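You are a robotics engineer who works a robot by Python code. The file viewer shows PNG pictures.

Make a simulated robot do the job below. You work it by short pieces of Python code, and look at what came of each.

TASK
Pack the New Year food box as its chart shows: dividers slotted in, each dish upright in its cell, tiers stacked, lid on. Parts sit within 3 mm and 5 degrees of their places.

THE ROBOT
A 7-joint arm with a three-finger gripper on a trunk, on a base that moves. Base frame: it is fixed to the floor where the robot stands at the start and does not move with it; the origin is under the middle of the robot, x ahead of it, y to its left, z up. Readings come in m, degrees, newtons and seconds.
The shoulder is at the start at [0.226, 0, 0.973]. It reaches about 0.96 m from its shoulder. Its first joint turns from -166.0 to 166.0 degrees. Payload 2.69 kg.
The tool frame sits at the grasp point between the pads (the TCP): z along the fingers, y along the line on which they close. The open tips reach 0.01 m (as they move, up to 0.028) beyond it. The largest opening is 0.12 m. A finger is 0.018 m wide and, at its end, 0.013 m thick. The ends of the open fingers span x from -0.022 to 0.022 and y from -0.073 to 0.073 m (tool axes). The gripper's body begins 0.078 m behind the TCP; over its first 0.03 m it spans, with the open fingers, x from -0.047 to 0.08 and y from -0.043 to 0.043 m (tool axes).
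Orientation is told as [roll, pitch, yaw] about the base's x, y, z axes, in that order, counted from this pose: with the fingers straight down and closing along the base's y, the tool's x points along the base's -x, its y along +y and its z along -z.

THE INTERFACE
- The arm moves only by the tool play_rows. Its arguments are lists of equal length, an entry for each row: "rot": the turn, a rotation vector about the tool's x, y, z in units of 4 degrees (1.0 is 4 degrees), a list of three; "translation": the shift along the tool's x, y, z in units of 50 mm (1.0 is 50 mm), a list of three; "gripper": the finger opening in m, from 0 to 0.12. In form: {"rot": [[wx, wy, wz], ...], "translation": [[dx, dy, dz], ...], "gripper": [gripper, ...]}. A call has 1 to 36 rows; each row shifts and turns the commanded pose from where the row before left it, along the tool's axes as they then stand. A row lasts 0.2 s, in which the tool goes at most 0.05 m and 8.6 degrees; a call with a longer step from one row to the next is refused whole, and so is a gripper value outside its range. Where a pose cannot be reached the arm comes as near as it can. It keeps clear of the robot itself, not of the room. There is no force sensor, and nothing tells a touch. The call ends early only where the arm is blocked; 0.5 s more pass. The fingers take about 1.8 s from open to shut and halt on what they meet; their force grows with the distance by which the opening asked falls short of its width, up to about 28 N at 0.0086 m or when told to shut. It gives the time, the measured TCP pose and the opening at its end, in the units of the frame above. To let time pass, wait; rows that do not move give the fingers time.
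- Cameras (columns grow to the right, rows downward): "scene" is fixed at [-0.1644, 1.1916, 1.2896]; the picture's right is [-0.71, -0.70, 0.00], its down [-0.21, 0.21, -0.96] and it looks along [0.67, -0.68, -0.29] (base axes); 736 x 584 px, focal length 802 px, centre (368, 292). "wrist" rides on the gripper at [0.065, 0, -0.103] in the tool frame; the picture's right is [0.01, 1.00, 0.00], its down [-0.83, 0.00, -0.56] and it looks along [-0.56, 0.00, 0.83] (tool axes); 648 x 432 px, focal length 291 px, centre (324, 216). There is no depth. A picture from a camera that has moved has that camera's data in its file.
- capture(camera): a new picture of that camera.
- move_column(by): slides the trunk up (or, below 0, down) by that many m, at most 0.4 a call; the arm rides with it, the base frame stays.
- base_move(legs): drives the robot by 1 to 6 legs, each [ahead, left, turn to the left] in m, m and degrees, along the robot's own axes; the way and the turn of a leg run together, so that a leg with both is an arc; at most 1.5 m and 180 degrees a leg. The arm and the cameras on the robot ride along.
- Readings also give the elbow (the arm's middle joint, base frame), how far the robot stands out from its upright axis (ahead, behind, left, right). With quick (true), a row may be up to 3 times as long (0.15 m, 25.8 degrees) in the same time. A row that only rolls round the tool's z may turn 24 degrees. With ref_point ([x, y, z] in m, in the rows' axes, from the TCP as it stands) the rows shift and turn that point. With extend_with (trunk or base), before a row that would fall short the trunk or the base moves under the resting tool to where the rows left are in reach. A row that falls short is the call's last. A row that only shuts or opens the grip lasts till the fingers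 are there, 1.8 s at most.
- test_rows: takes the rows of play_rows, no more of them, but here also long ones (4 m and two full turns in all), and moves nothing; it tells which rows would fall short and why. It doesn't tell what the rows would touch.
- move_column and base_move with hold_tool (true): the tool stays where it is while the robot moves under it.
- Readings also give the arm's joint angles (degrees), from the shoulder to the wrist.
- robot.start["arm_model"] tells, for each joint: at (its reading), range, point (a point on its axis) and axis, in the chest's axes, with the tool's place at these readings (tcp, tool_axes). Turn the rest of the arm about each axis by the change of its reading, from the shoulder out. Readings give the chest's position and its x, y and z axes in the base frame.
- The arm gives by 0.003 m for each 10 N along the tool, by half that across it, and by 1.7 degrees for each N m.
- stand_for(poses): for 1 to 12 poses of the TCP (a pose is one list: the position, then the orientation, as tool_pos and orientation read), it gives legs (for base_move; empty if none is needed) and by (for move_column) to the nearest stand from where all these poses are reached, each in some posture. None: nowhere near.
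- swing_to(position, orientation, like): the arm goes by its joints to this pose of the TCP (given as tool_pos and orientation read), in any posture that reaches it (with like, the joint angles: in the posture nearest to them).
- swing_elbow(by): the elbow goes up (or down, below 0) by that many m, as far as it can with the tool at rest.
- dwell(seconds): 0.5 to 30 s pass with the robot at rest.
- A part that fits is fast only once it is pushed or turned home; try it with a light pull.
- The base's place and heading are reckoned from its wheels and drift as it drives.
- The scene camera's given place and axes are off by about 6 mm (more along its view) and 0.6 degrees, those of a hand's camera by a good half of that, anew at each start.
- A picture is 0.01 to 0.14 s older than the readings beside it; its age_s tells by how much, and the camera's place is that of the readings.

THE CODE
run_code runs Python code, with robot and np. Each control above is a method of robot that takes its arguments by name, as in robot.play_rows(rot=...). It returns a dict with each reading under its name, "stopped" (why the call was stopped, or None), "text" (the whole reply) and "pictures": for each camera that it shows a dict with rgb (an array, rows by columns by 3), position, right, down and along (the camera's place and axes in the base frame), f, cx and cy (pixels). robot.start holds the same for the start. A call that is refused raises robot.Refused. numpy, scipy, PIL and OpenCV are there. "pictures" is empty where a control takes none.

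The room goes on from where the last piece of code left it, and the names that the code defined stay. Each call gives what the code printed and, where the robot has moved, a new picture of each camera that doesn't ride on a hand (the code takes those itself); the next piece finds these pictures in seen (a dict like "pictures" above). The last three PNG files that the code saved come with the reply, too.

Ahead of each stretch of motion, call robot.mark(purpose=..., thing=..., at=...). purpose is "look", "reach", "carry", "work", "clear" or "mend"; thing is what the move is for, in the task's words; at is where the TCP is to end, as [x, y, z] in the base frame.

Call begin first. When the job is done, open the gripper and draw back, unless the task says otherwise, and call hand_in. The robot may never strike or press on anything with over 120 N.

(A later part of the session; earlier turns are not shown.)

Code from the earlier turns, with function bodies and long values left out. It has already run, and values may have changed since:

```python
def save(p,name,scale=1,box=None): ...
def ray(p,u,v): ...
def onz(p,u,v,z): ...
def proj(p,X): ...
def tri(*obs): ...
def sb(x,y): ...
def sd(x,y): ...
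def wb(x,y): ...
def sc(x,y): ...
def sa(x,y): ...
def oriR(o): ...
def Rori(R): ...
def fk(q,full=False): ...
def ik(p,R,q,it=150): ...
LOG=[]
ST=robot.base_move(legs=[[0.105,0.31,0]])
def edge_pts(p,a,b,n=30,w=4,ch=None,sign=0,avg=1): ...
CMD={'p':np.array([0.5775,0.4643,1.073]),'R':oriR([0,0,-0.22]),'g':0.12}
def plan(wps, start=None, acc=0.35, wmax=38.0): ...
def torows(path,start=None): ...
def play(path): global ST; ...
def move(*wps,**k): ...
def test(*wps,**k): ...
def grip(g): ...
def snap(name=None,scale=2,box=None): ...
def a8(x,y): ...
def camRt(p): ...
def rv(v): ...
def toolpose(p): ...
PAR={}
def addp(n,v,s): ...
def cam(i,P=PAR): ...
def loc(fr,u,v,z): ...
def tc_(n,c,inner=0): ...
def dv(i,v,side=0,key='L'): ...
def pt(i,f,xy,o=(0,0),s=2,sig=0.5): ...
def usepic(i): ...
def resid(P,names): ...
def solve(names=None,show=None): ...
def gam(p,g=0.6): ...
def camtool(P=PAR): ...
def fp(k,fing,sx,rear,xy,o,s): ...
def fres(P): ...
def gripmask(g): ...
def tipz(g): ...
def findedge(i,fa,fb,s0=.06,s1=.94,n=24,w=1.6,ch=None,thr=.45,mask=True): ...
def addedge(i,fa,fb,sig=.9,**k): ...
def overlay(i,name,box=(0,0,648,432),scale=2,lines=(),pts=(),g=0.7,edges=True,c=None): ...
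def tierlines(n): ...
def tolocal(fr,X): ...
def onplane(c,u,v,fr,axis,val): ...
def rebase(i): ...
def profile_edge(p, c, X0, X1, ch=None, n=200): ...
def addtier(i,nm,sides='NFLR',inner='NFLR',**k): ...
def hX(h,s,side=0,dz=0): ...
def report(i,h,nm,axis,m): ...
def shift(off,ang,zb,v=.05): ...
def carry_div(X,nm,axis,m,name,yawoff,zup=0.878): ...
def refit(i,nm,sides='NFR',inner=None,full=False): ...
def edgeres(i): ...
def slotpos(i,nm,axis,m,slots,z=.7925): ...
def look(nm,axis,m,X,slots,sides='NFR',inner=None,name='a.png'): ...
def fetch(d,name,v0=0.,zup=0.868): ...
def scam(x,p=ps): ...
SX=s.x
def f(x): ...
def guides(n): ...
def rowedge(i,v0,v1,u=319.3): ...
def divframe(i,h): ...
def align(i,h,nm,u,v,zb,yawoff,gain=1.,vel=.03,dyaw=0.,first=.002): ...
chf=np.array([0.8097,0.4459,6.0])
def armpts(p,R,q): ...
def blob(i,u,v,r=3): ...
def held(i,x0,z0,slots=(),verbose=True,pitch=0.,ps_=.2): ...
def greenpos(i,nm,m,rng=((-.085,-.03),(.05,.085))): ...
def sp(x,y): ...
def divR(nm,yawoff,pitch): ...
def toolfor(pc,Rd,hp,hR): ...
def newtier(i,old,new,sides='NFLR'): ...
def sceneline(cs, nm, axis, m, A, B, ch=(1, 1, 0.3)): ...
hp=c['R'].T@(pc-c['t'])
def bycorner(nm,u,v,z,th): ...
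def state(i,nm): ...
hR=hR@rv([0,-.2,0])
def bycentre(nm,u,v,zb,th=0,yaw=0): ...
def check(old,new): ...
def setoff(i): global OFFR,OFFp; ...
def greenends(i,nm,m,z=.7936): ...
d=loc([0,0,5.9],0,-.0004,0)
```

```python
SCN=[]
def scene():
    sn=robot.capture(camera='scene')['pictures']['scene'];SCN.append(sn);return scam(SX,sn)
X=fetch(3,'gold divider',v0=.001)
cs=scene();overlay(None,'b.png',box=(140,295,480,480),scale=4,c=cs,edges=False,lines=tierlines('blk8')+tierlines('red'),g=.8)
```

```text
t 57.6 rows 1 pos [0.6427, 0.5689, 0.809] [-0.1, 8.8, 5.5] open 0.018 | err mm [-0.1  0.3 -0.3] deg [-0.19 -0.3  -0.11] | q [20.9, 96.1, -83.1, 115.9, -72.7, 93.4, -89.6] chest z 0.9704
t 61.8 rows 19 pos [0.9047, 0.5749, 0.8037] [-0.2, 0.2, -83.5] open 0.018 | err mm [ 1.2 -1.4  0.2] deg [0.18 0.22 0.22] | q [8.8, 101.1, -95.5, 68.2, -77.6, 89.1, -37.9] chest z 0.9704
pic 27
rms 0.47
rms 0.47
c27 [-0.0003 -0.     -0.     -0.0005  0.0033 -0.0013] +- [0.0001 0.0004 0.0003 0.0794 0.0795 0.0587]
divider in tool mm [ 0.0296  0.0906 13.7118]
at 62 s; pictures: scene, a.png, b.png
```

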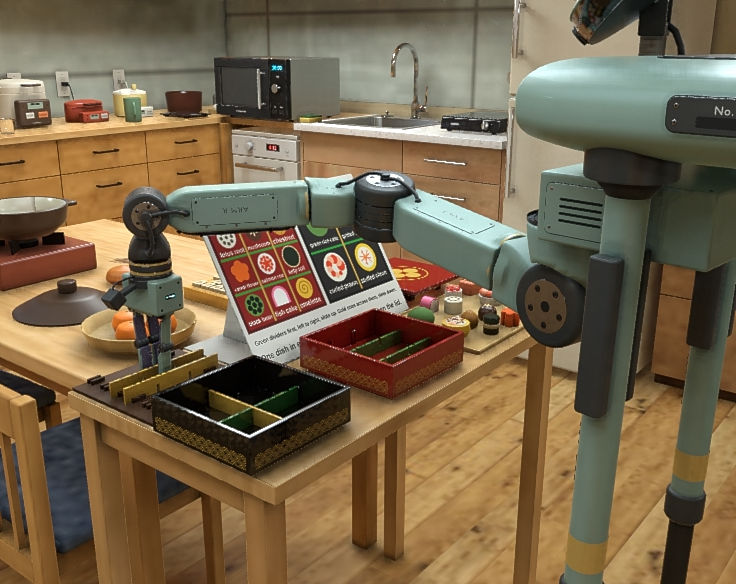

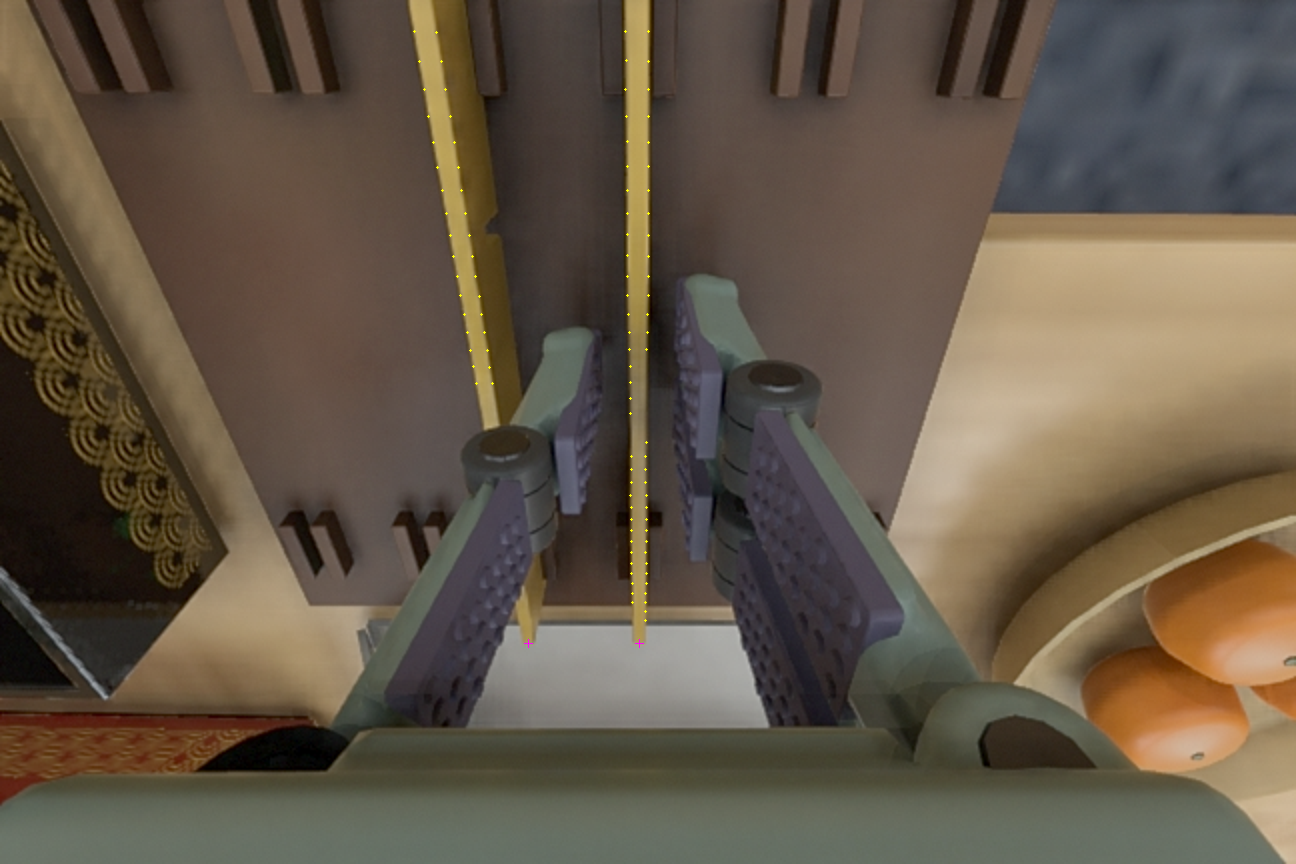

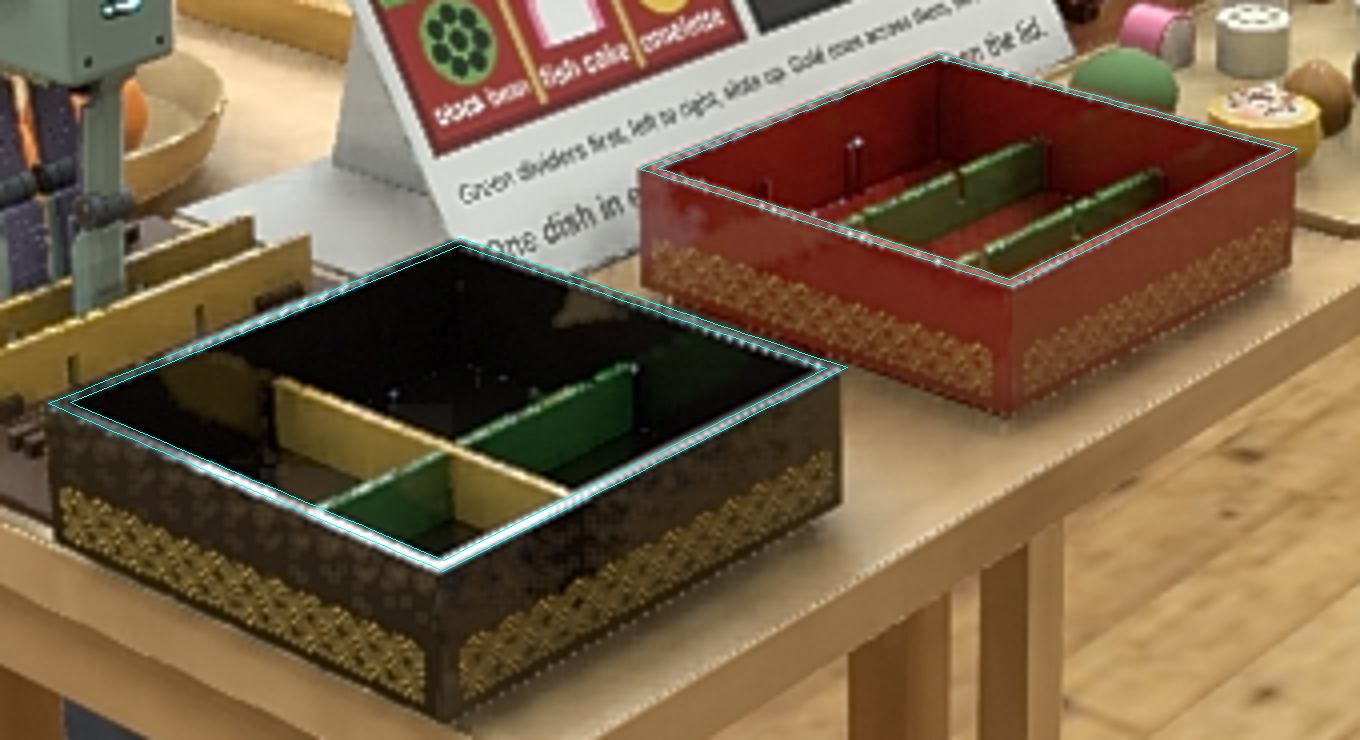

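```python
def chartdist(X):
    q=tolocal(chf,X);dv_=max(q[1],-.42-q[1],0)
    a=np.array([0,.7644]);bb=np.array([.1511,1.025]);p2=np.array([q[0],q[2]]);t=np.clip((p2-a)@(bb-a)/((bb-a)@(bb-a)),0,1);d=np.linalg.norm(p2-a-t*(bb-a))
    if q[0]>a[0]+(q[2]-a[1])*.58 and q[2]<1.025: d=0
    return np.hypot(d,dv_)
BODY=[[x,y,z] for x in(-.047,.08) for y in(-.043,.043) for z in(-.078,-.15)]
def clear(path,extra=()):
    q=np.array(ST['joint angles']);m1=m2=9
    for p,R,g in path:
        for e in list(extra)+BODY+[[x,y,.028] for x in(-.022,.022) for y in(-g/2-.013,g/2+.013)]: m1=min(m1,chartdist(p+R@e))
        pts,q,er=armpts(p,R,q)
        m2=min(m2,min(chartdist(pts[3]+(pts[5]-pts[3])*f) for f in np.linspace(0,1,10)))
    print('chart clearance hand',round(m1,3),'forearm axis',round(m2,3),'q',q.round(0))
H=held(27,X[0],X[2])
def gold_over(v):
    fr=PAR['red'];R=oriR([0,0,fr[2]])@rv([0,2.2,0]);c=loc(fr,-.0015,v,0)
    tg=c-R@np.array([H[0],0,H[2]+.024]);tg[2]=0.8176+.009+H[2]+.024;p0=CMD['p'].copy()
    pa=plan([dict(p=[p0[0],p0[1],.88],v=.1,r=.03),dict(p=[.745,.50,.884],o=[0,0,-45],v=.2,r=.08),dict(p=[tg[0],tg[1],.884],R=R,v=.2,r=.015),dict(p=tg,v=.06)],start=dict(CMD,g=0.))
    clear(pa,[[-.092,0,.038],[.092,0,.038]]);return pa,tg
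pa,tg=gold_over(-.0314);print(Rori(pa[-1][1]))
```

```text
held x,y,z mm [-0.12  0.12 13.66] yaw,pitch [0.18 0.03] end rows [321.94] res [-0.2 -0.2  0.1 -0.2  0.1  0.2] rms side 0.37
chart clearance hand 0.001 forearm axis 0.113 q [  74.  104.  -76.  124.  -69.   95. -132.]
[-0.      2.2     4.4844]
at 62 s; pictures: none, as the robot has not moved
```

```python
def gold_over(v):
    fr=PAR['red'];R=oriR([0,0,fr[2]])@rv([0,2.2,0]);c=loc(fr,-.0015,v,0)
    tg=c-R@np.array([H[0],0,H[2]+.024]);tg[2]=0.8176+.009+H[2]+.024;p0=CMD['p'].copy()
    pa=plan([dict(p=[p0[0],p0[1],.88],v=.1,r=.03),dict(p=[.725,.555,.884],o=[0,0,-52],v=.2,r=.09),dict(p=[tg[0],tg[1],.884],R=R,v=.2,r=.015),dict(p=tg,v=.06)],start=dict(CMD,g=0.))
    clear(pa,[[-.092,0,.038],[.092,0,.038]]);return pa,tg
pa,tg=gold_over(-.0314)
print([round(chartdist(p+R@[-.092,0,.038]),3) for p,R,g in pa])
```

```text
chart clearance hand 0.028 forearm axis 0.113 q [  74.  104.  -76.  124.  -69.   95. -132.]
[np.float64(0.028), np.float64(0.028), np.float64(0.028), np.float64(0.028), np.float64(0.028), np.float64(0.029), np.float64(0.034), np.float64(0.045), np.float64(0.053), np.float64(0.058), np.float64(0.06), np.float64(0.06), np.float64(0.062), np.float64(0.064), np.float64(0.068), np.float64(0.072), np.float64(0.076), np.float64(0.07), np.float64(0.067)]
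at 62 s; pictures: none, as the robot has not moved
```

```python
grip(0.0)
robot.mark(purpose='carry',thing='gold divider',at=[tg[0],tg[1],0.807])
play(pa)
def sethand(h):
    global hp,hR
    hR=rv([0,0,h[3]])@rv([0,-h[4],0]);hp=h[:3]+hR@[0,0,.012]
def redcheck(old,new,v,pitch=None,ps_=.2):
    global H
    snap();i=len(LOG)-1;usepic(i);newtier(i,old,new,'FLR')
    rng=((v-.058,v-.028),(v+.045,v+.085)) if v>0 else ((-.088,v-.035),(v+.07,.085))
    print('greens',greenpos(i,new,-.0314,rng),greenpos(i,new,.0314,rng),'ends',greenends(i,new,-.0314),greenends(i,new,.0314))
    H=held(i,H[0],H[2],pitch=H[4],ps_=ps_);sethand(H);pc,Rd=state(i,new);setoff(i)
    overlay(i,'a.png',lines=tierlines(new)+guides2(new),g=.7)
    return i
def guides2(n):
    out=[]
    for m in [-.0314,.0314]:
        for e in(-.0025,.0025,-.0052,.0052):
            for s in(-1,1):
                out.append((loc(PAR[n],s*.0888,m+e,.7695),loc(PAR[n],s*.0888,m+e,.7935)))
    return out
i=redcheck('red','red2',-.0314)
```

```text
t 62.8 rows 1 pos [0.9047, 0.5748, 0.8037] [-0.2, 0.2, -83.5] open 0.0039 | err mm [ 1.2 -1.5  0.2] deg [0.18 0.22 0.22] | q [8.8, 101.1, -95.5, 68.2, -77.6, 89.0, -38.0] chest z 0.9704
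t 67.0 rows 19 pos [0.699, 0.2459, 0.8618] [0.2, 2.2, 4.6] open 0.0039 | err mm [ 3.2 -1.1 -2.5] deg [0.2  0.02 0.11] | q [72.8, 101.0, -75.2, 124.0, -70.8, 97.2, -131.0] chest z 0.973
pic 28
rms 0.47
rms 0.47
rms 0.47
c28 [ 0.      0.      0.0004 -0.0288 -0.0068 -0.0042] +- [0.0004 0.0004 0.0001 0.078  0.0693 0.0791]
red2 [0.6935 0.2776 4.6449] +- [0.0005 0.0004 0.1146]
9 -0.14 | 10 0.12 | 35 -0.5 | 26 0.76 | 23 -0.51 | 23 0.43 | 
tier moved mm [-0.1047 -0.6831  0.    ] 0.16048564535989662
greens [-32.85, -29.13, -32.67, -28.96] [30.22, 34.12, 30.73, 34.0] ends (array([-90.26,  91.46]), np.float64(0.6)) (array([-90.7 ,  91.34]), np.float64(0.32))
held x,y,z mm [-0.1  -0.1  13.67] yaw,pitch [-0.    0.03] end rows [321.8] res [ 0.  0. -0.  0. -0. -0.] rms side 0.84
near top [-89.3  -31.85 852.18]
near bottom [-90.2  -31.79 828.2 ]
far bottom [ 92.07 -32.19 821.39]
at 67 s; pictures: scene, a.png
```

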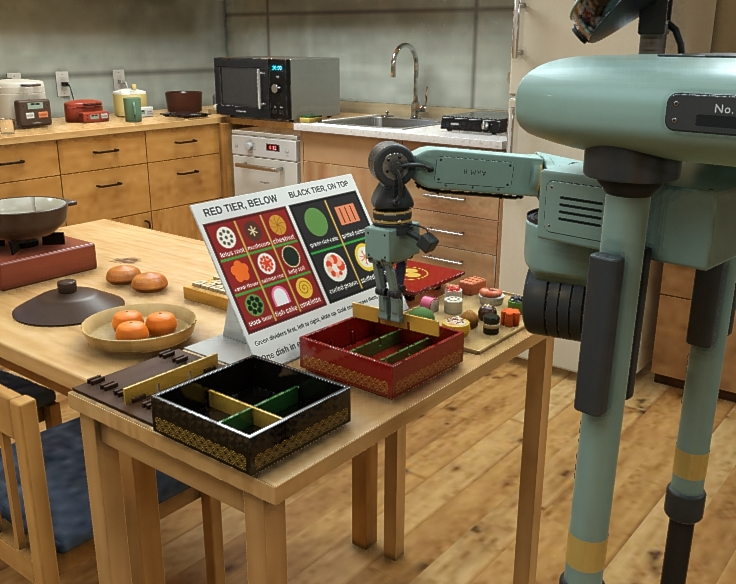

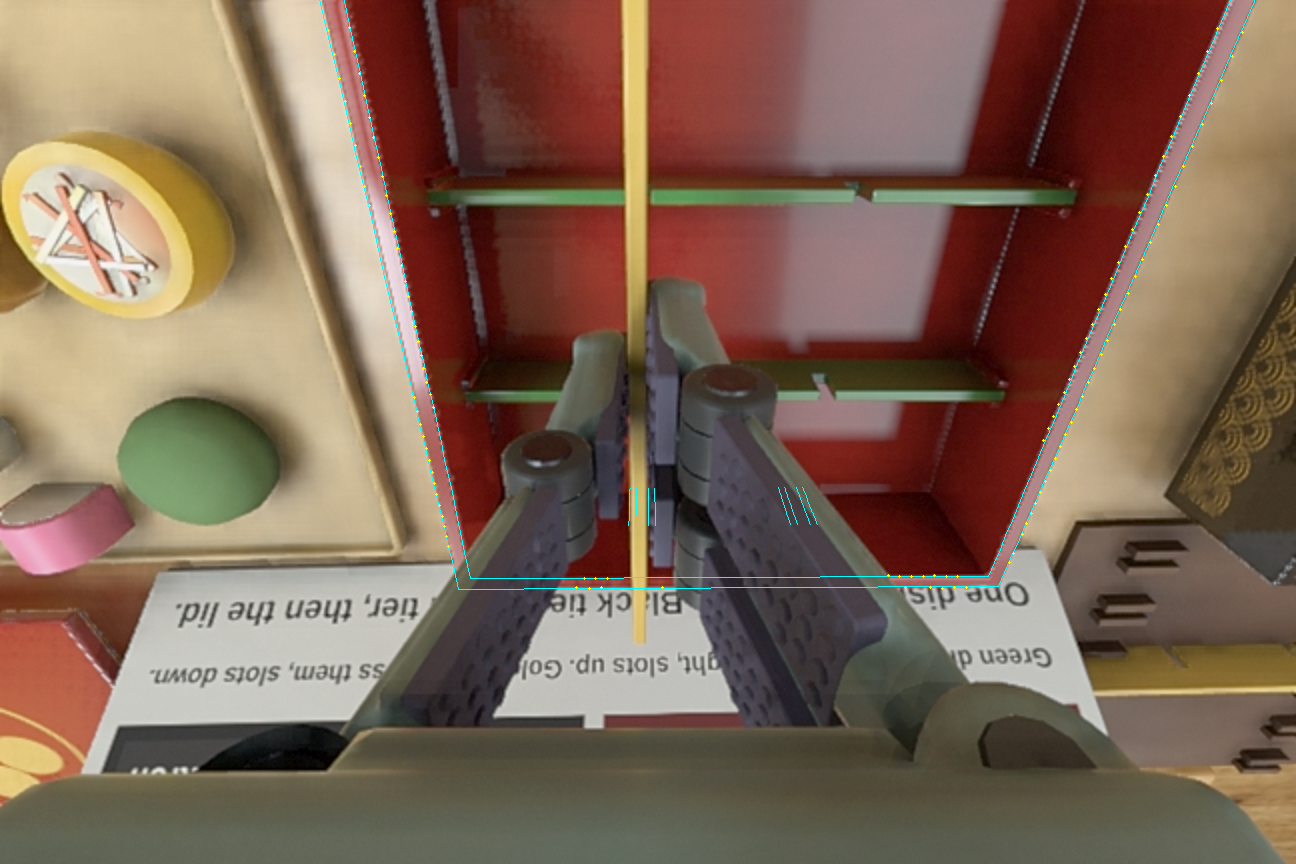

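```python
s1_=slotpos(28,'red2','v',-.0309,(.0316,),z=.7936);s2_=slotpos(28,'red2','v',.03225,(.0316,),z=.7936);print(s1_,s2_)
overlay(28,'b.png',box=(300,80,450,210),scale=8,g=.7,pts=[loc(PAR['red2'],m+a,s+e,.7936) for m in(-.0309,.03225) for s in(-.031,.0318) for e in(-.0026,.0026) for a in(-.002,.002)])
```

```text
[[30.6683 34.1075]] [[28.4734 34.5296]]
at 67 s; pictures: b.png
```

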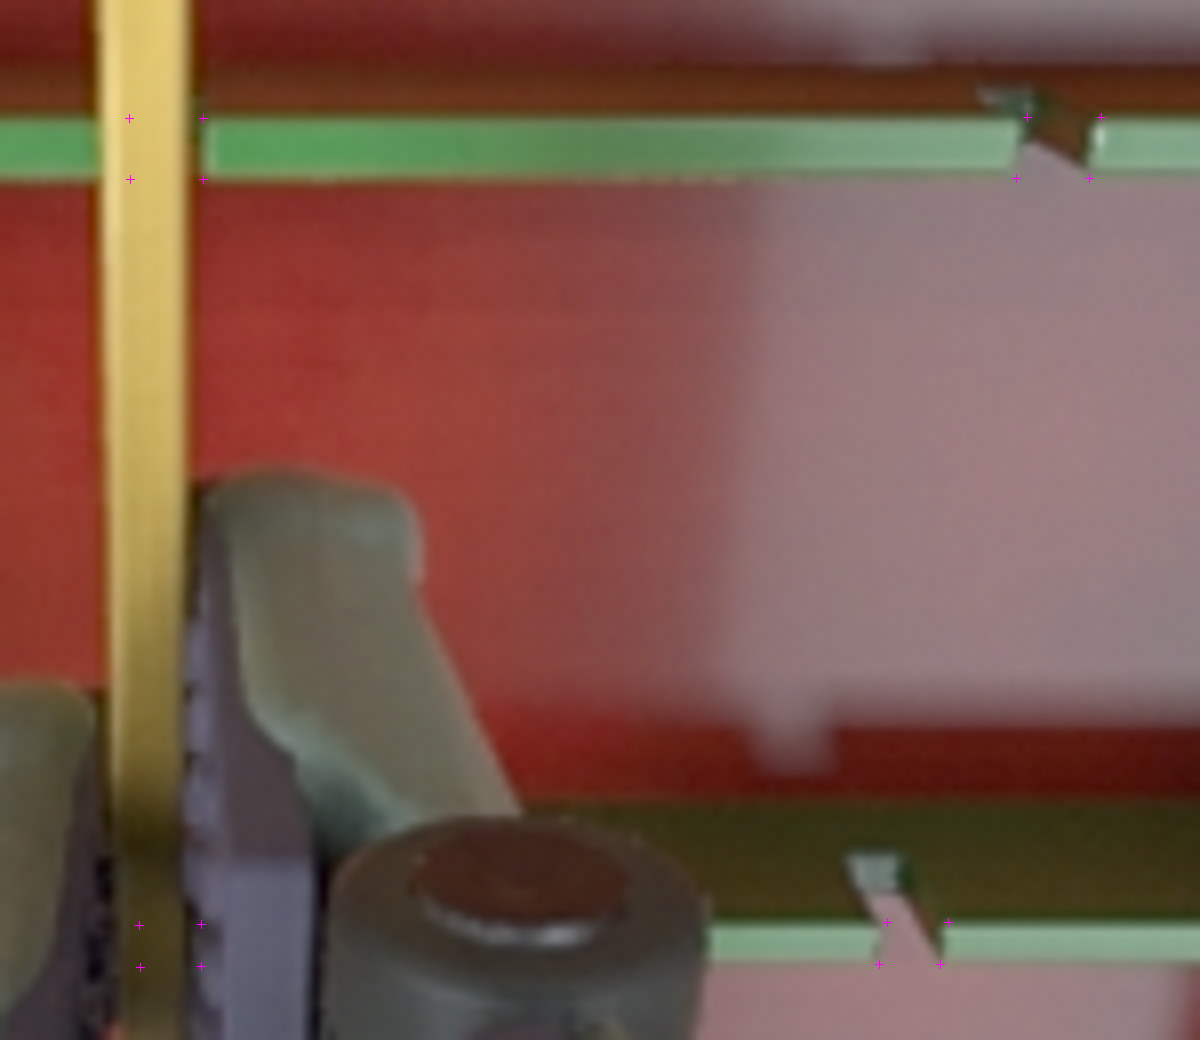

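```python
def tilt_in(nm,uc,v):
    ufar=uc+.0916
    w=[dict(**bycorner(nm,ufar-.0018,v,.8176+.001,-2.2),v=.02,r=.001),dict(**bycorner(nm,ufar-.0014,v,.8176-.003,-2.2),v=.02,r=.001),
       dict(**bycorner(nm,ufar,v,.8176-.0048,-2.2),v=.01,r=.0005),dict(**bycorner(nm,ufar-.0001,v,.8176-.009,-1.),v=.015,r=.002),dict(**bycentre(nm,uc,v,.803),v=.025,r=.002),dict(**bycentre(nm,uc,v,.7965),v=.025)]
    return move(*w,wmax=8)
tilt_in('red2',.0006,-.03105)
i=redcheck('red2','red3',-.0314,ps_=.6)
overlay(i,'b.png',box=(300,80,470,240),scale=7,g=.7,pts=[loc(PAR['red3'],m+a,s+e,.7936) for m in(-.0309,.03225) for s in(-.031,.0318) for e in(-.0026,.0026) for a in(-.002,.002)])
```

```text
t 69.1 rows 8 pos [0.695, 0.2466, 0.8349] [-0.1, 0.0, 4.6] open 0.0039 | err mm [ 1.  -1.2 -1.1] deg [ 0.03 -0.06 -0.01] | q [74.3, 98.8, -77.9, 127.7, -75.6, 94.1, -129.8] chest z 0.973
pic 29
rms 0.48
rms 0.47
rms 0.47
c29 [ 0.     -0.     -0.0002 -0.0513  0.0322  0.0044] +- [0.0004 0.0004 0.0001 0.0802 0.0698 0.0792]
red3 [0.6926 0.2777 4.4374] +- [0.0005 0.0004 0.1181]
11 0.02 | 11 0.01 | 27 -0.63 | 21 0.73 | 25 -0.7 | 30 0.62 | 
tier moved mm [-0.8645  0.2311  0.    ] -0.2074503412642006
greens [-32.54, -28.65, -32.69, -28.92] [30.55, 34.44, 30.5, 34.11] ends (array([-90.86,  91.7 ]), np.float64(0.42)) (array([-90.82,  91.58]), np.float64(0.38))
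held x,y,z mm [-0.14 -0.07 13.66] yaw,pitch [0.02 0.11] end rows [322.06] res [-0.1 -0.1 -0.  -0.   0.   0.1] rms side 0.25
near top [-91.06 -31.18 820.74]
near bottom [-91.04 -31.24 796.74]
far bottom [ 91.36 -30.95 796.92]
at 69 s; pictures: scene, a.png, b.png
```

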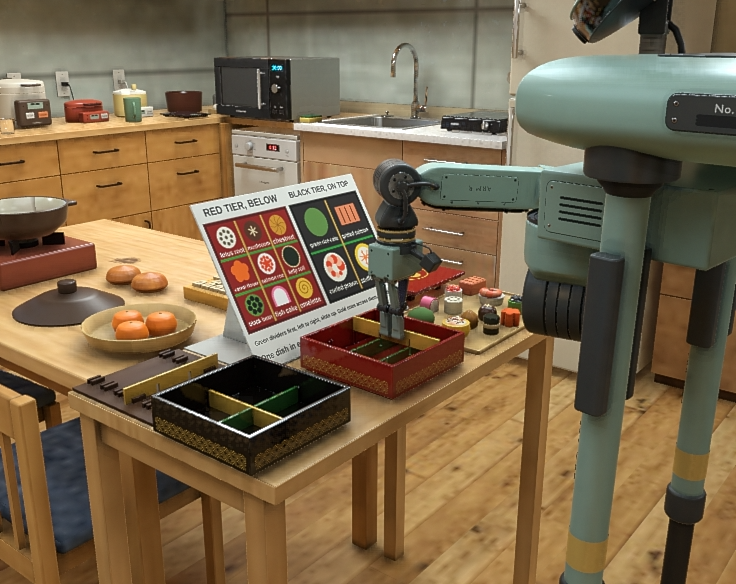

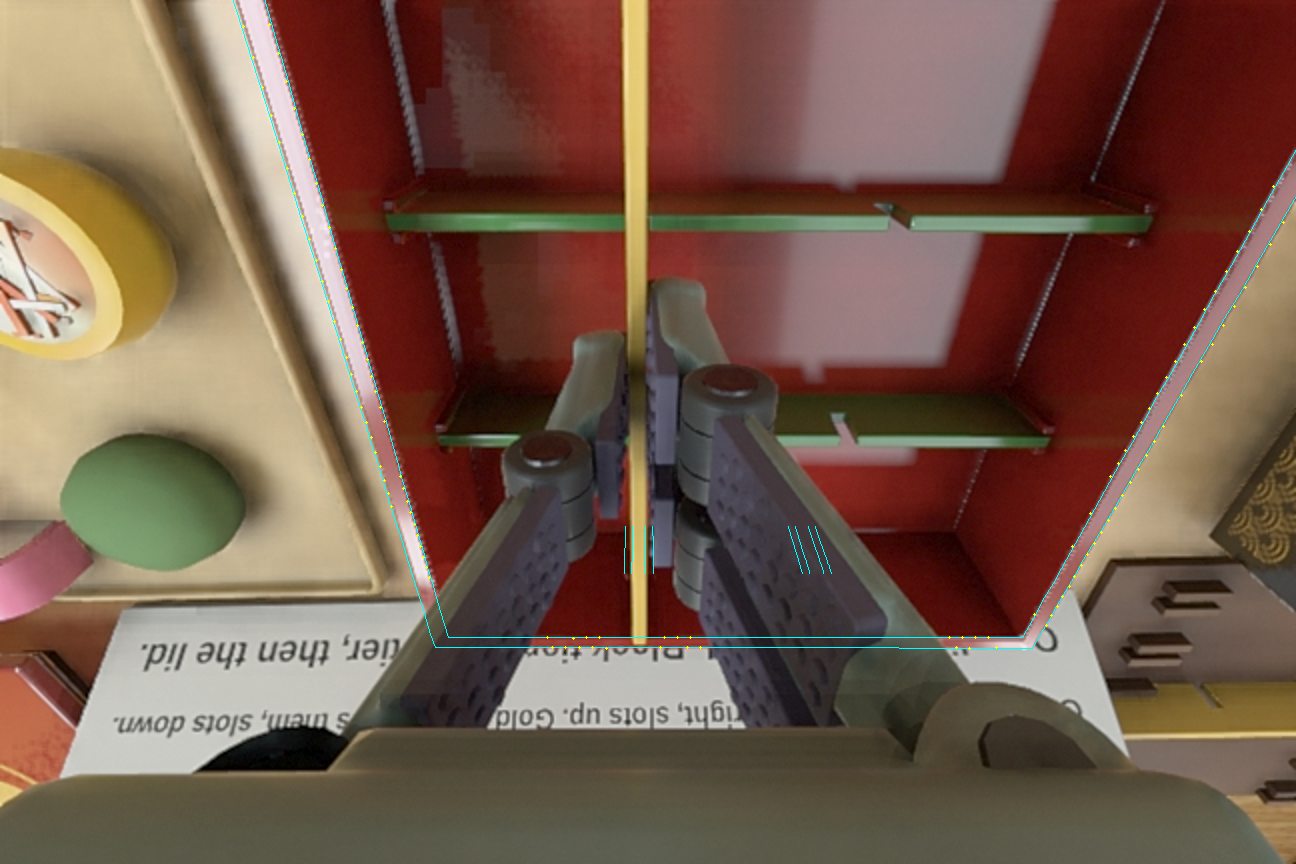

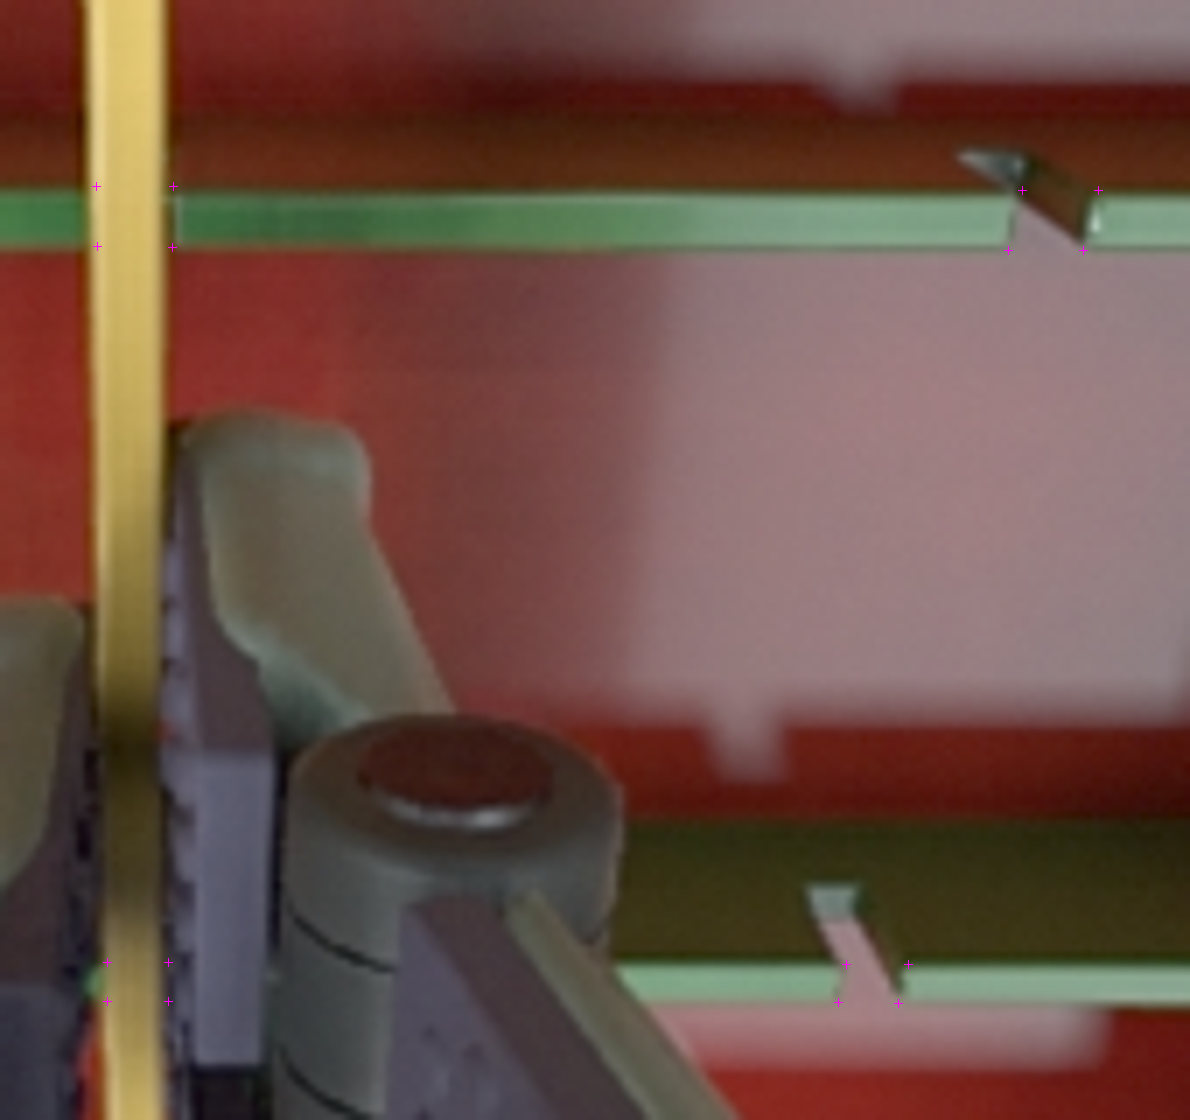

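```python
w1=bycentre('red3',.0007,-.03105,.7955);w2=bycentre('red3',.0007,-.03105,.7875)
move(dict(**w1,v=.01,r=.0005),dict(**w2,v=.015),wmax=6)
i=redcheck('red3','red4',-.0314,ps_=.6)
overlay(i,'b.png',box=(300,80,470,330),scale=5,g=.7,pts=[loc(PAR['red4'],m+a,s+e,.7936) for m in(-.0307,.0324) for s in(-.031,.0318) for e in(-.0026,.0026) for a in(-.002,.002)])
```

```text
t 70.1 rows 4 pos [0.696, 0.2484, 0.8248] [-0.1, 0.0, 4.5] open 0.0039 | err mm [ 1.4  0.6 -1.9] deg [-0.1  -0.12 -0.02] | q [74.1, 98.3, -79.2, 128.1, -76.9, 93.4, -129.5] chest z 0.973
pic 30
rms 0.48
rms 0.47
rms 0.47
c30 [ 0.     -0.      0.0006 -0.0432  0.0498  0.0019] +- [0.0004 0.0004 0.0001 0.0792 0.071  0.079 ]
red4 [0.6924 0.2781 4.3602] +- [0.0005 0.0004 0.1162]
12 -0.34 | 15 0.27 | 25 -0.62 | 27 0.59 | 24 -0.78 | 31 0.57 | 
tier moved mm [-0.1457  0.3589  0.    ] -0.07729005153555324
greens [-32.59, -28.85, -32.73, -29.18] [30.49, 34.57, 30.67, 34.32] ends (array([-90.86,  91.58]), np.float64(0.36)) (array([-90.7 ,  91.66]), np.float64(0.48))
held x,y,z mm [-0.17 -0.06 13.65] yaw,pitch [0.04 0.17] end rows [322.21] res [-0.  -0.  -0.  -0.   0.   0.1] rms side 0.3
near top [-90.21 -30.46 810.92]
near bottom [-90.16 -30.53 786.92]
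far bottom [ 92.24 -30.35 787.31]
at 70 s; pictures: scene, a.png, b.png
```

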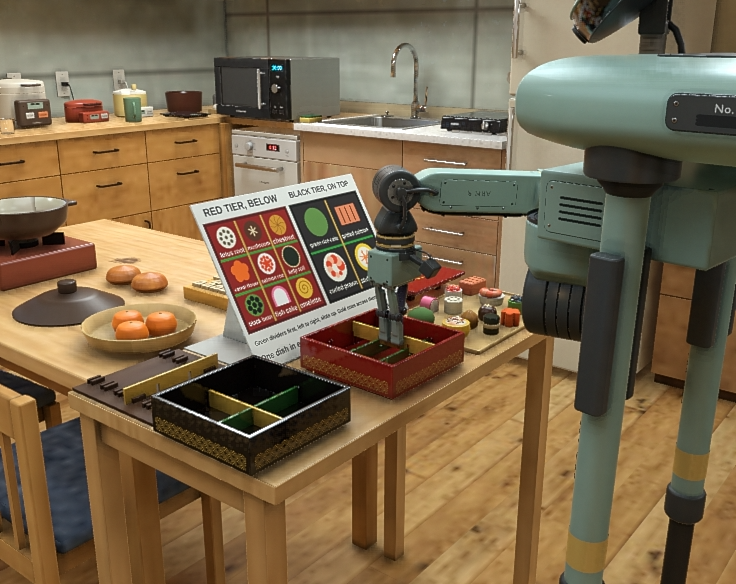

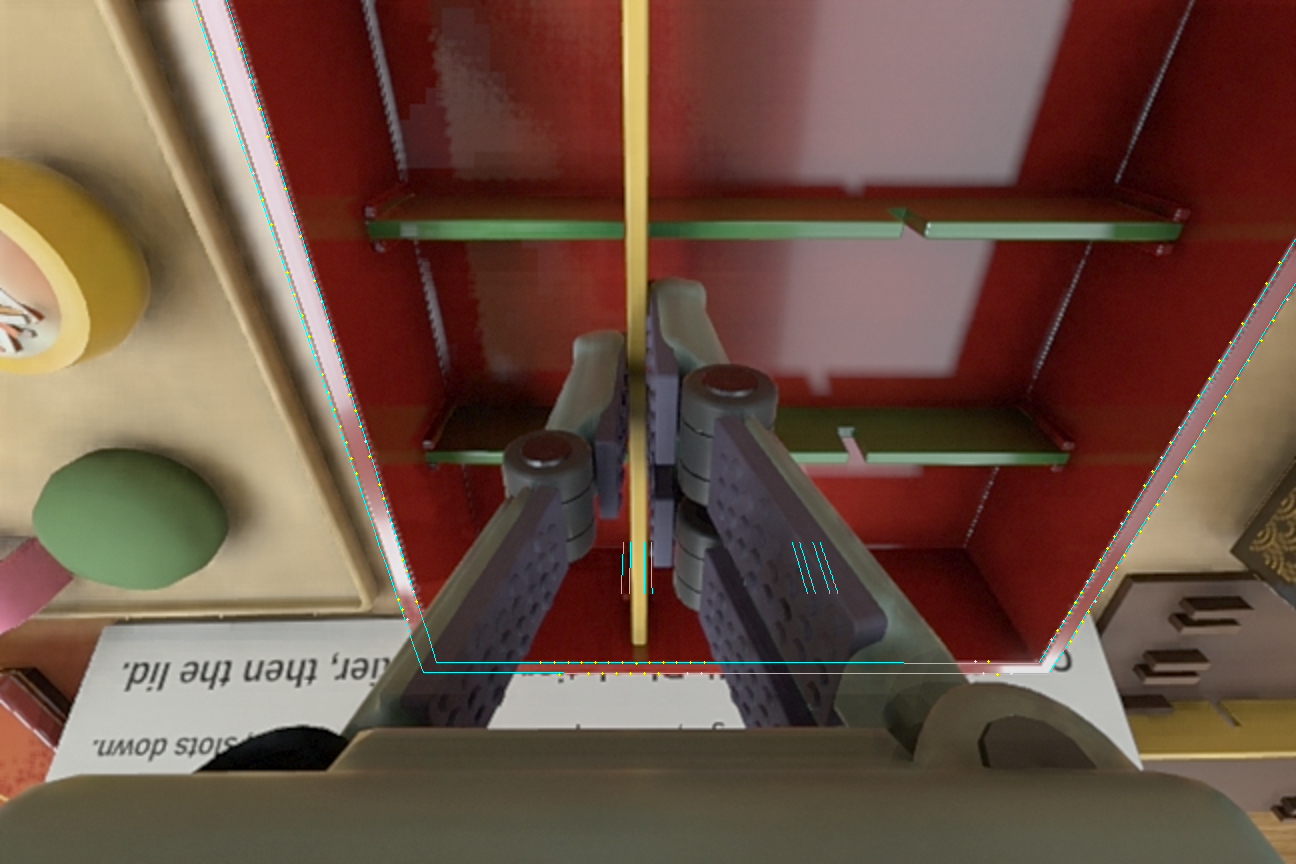

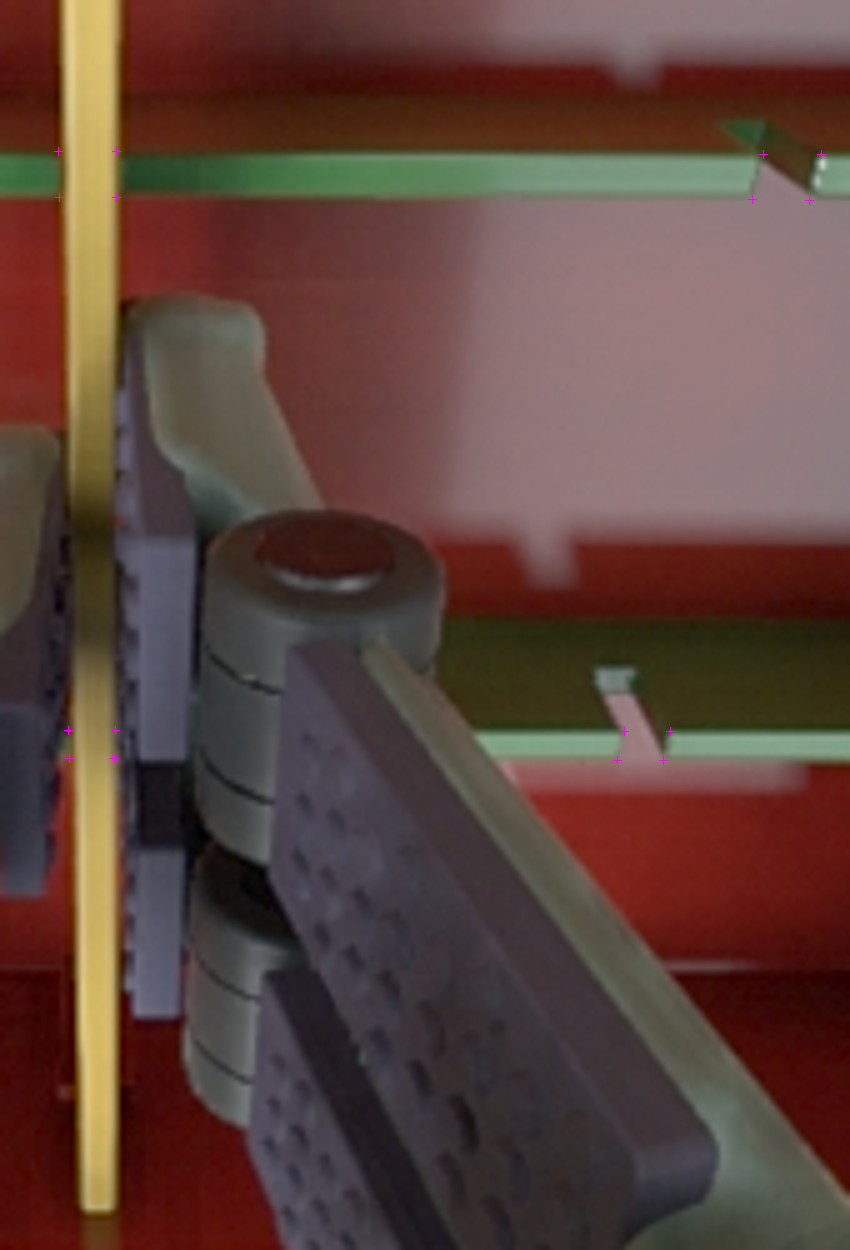

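```python
w1=bycentre('red4',.0009,-.0309,.785);w2=bycentre('red4',.0009,-.0309,.7775)
move(dict(**w1,v=.01,r=.0005),dict(**w2,v=.015),wmax=6)
i=redcheck('red4','red5',-.0314,ps_=.6)
```

```text
t 71.3 rows 4 pos [0.695, 0.2488, 0.8153] [-0.1, 0.1, 4.6] open 0.0039 | err mm [ 0.4  1.5 -1.8] deg [-0.26 -0.16  0.13] | q [74.2, 97.6, -80.4, 128.4, -78.1, 92.8, -129.6] chest z 0.973
pic 31
rms 0.49
rms 0.48
rms 0.48
c31 [-0.      0.      0.0006 -0.0476  0.0404 -0.0041] +- [0.0004 0.0004 0.0001 0.0856 0.071  0.0791]
red5 [0.6926 0.2778 4.5289] +- [0.0005 0.0004 0.1226]
13 0.05 | 14 -0.05 | 21 -0.53 | 21 0.53 | 22 -1.14 | 32 0.7 | 
tier moved mm [ 0.1172 -0.2583  0.    ] 0.16877005655195632
greens [-32.64, -28.89, -32.63, -28.88] [30.41, 34.28, 30.63, 34.53] ends (array([-90.82,  91.7 ]), np.float64(0.44)) (array([-90.94,  91.5 ]), np.float64(0.28))
held x,y,z mm [-0.17 -0.06 13.64] yaw,pitch [0.04 0.18] end rows [322.23] res [-0. -0. -0. -0.  0.  0.] rms side 0.25
near top [-90.77 -30.63 801.86]
near bottom [-90.74 -30.69 777.86]
far bottom [ 91.66 -30.73 778.05]
at 71 s; pictures: scene, a.png
```

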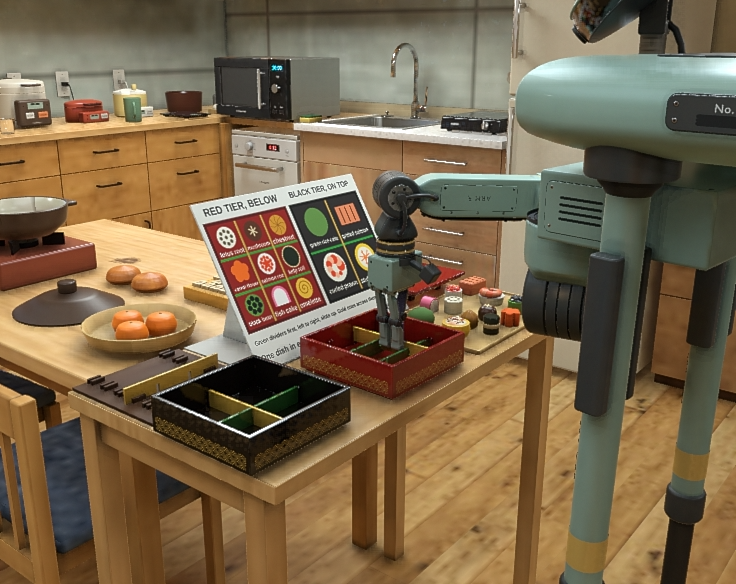

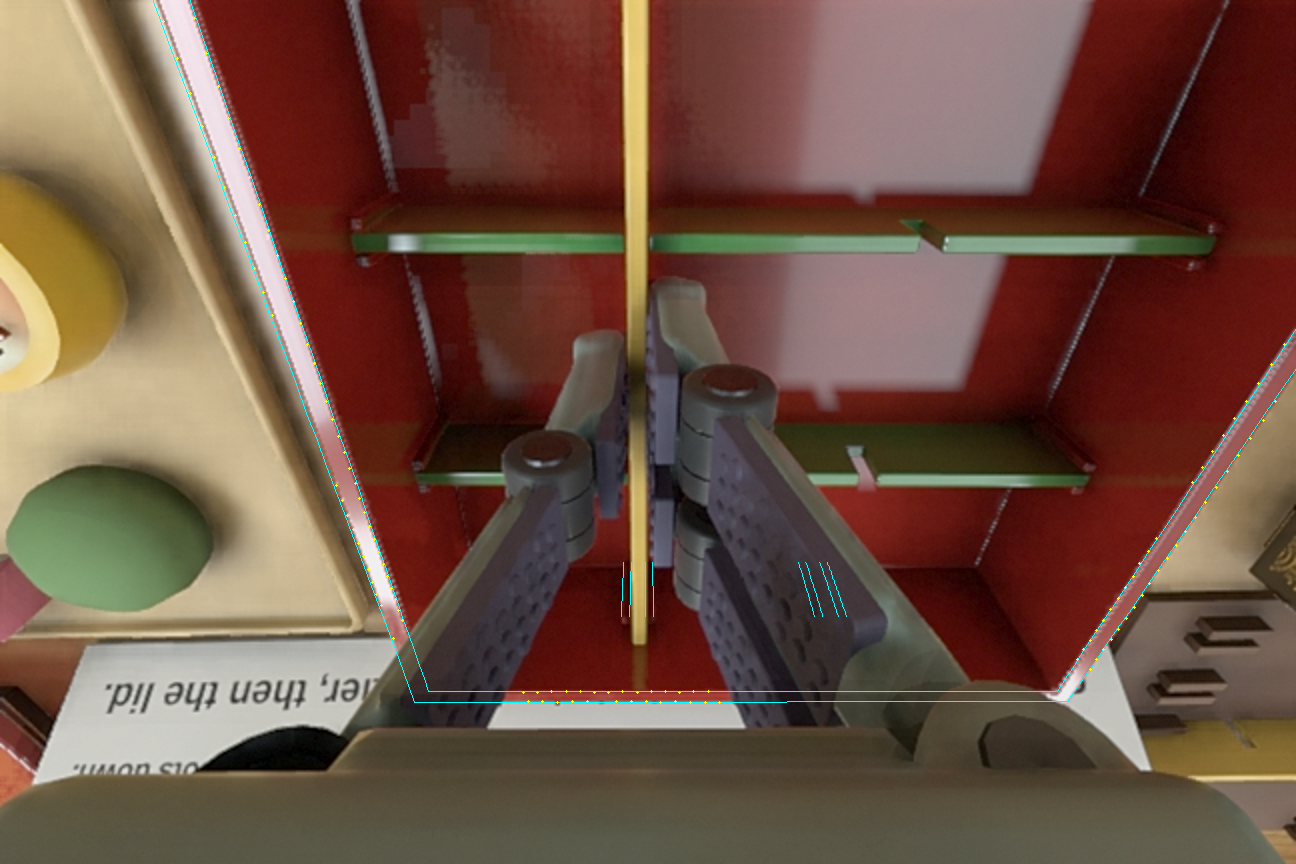

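```python
move(dict(p=CMD['p']+[0,0,-.0087],v=.02))
i=redcheck('red5','red6',-.0314,ps_=.6)
save(LOG[i],'c.png',2)
zb=(cam(i)['t']+cam(i)['R']@(hp+hR@[0,0,.012]))[2];print(zb)
if zb<.7708: X=fetch(2,'gold divider',v0=.001)
```

```text
t 72.2 rows 3 pos [0.695, 0.245, 0.807] [0.0, 0.0, 4.6] open 0.0039 | err mm [ 0.4 -2.3 -1.4] deg [-0.16 -0.25  0.13] | q [74.4, 97.0, -81.5, 128.7, -79.2, 92.2, -129.7] chest z 0.973
pic 32
rms 0.48
rms 0.48
rms 0.48
c32 [-0.      0.      0.0004  0.0143 -0.0252  0.0032] +- [0.0004 0.0004 0.0001 0.079  0.0736 0.0791]
red6 [0.6926 0.2769 4.402 ] +- [0.002  0.0004 0.1314]
17 -0.19 | 11 0.39 | 25 0.03 | 13 -0.11 | 
tier moved mm [-0.0054 -0.9425  0.    ] -0.1269596689320176
greens [-32.84, -29.35, -33.06, -29.74] [29.61, 33.39, 29.9, 33.8] ends (array([-91.66,  91.46]), np.float64(-0.1)) (array([-91.58,  91.54]), np.float64(-0.02))
held x,y,z mm [-0.19 -0.09 13.64] yaw,pitch [0.06 0.21] end rows [322.33] res [-0.  -0.  -0.  -0.   0.   0.1] rms side 0.24
near top [-91.33 -31.99 793.65]
near bottom [-91.23 -31.99 769.65]
far bottom [ 91.17 -31.78 770.45]
0.770053556140315
t 72.7 rows 1 pos [0.6943, 0.2462, 0.8062] [0.0, 0.0, 4.5] open 0.0179 | err mm [-0.3 -1.1 -2.2] deg [-0.16 -0.25  0.03] | q [74.4, 96.9, -81.6, 128.8, -79.3, 92.1, -129.6] chest z 0.973
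t 77.0 rows 19 pos [0.8696, 0.5728, 0.8006] [0.2, -0.1, -83.8] open 0.0179 | err mm [ 0.8  0.6 -2.9] deg [-0.08 -0.21 -0.08] | q [12.7, 103.3, -96.7, 78.4, -75.8, 86.3, -31.8] chest z 0.9731
pic 33
rms 0.47
rms 0.47
c33 [ 0.0001  0.      0.     -0.0008 -0.0011 -0.0001] +- [0.0001 0.0004 0.0004 0.08   0.08   0.0619]
divider in tool mm [-1.1703 -0.4124 10.9641]
at 77 s; pictures: scene, c.png, a.png
```

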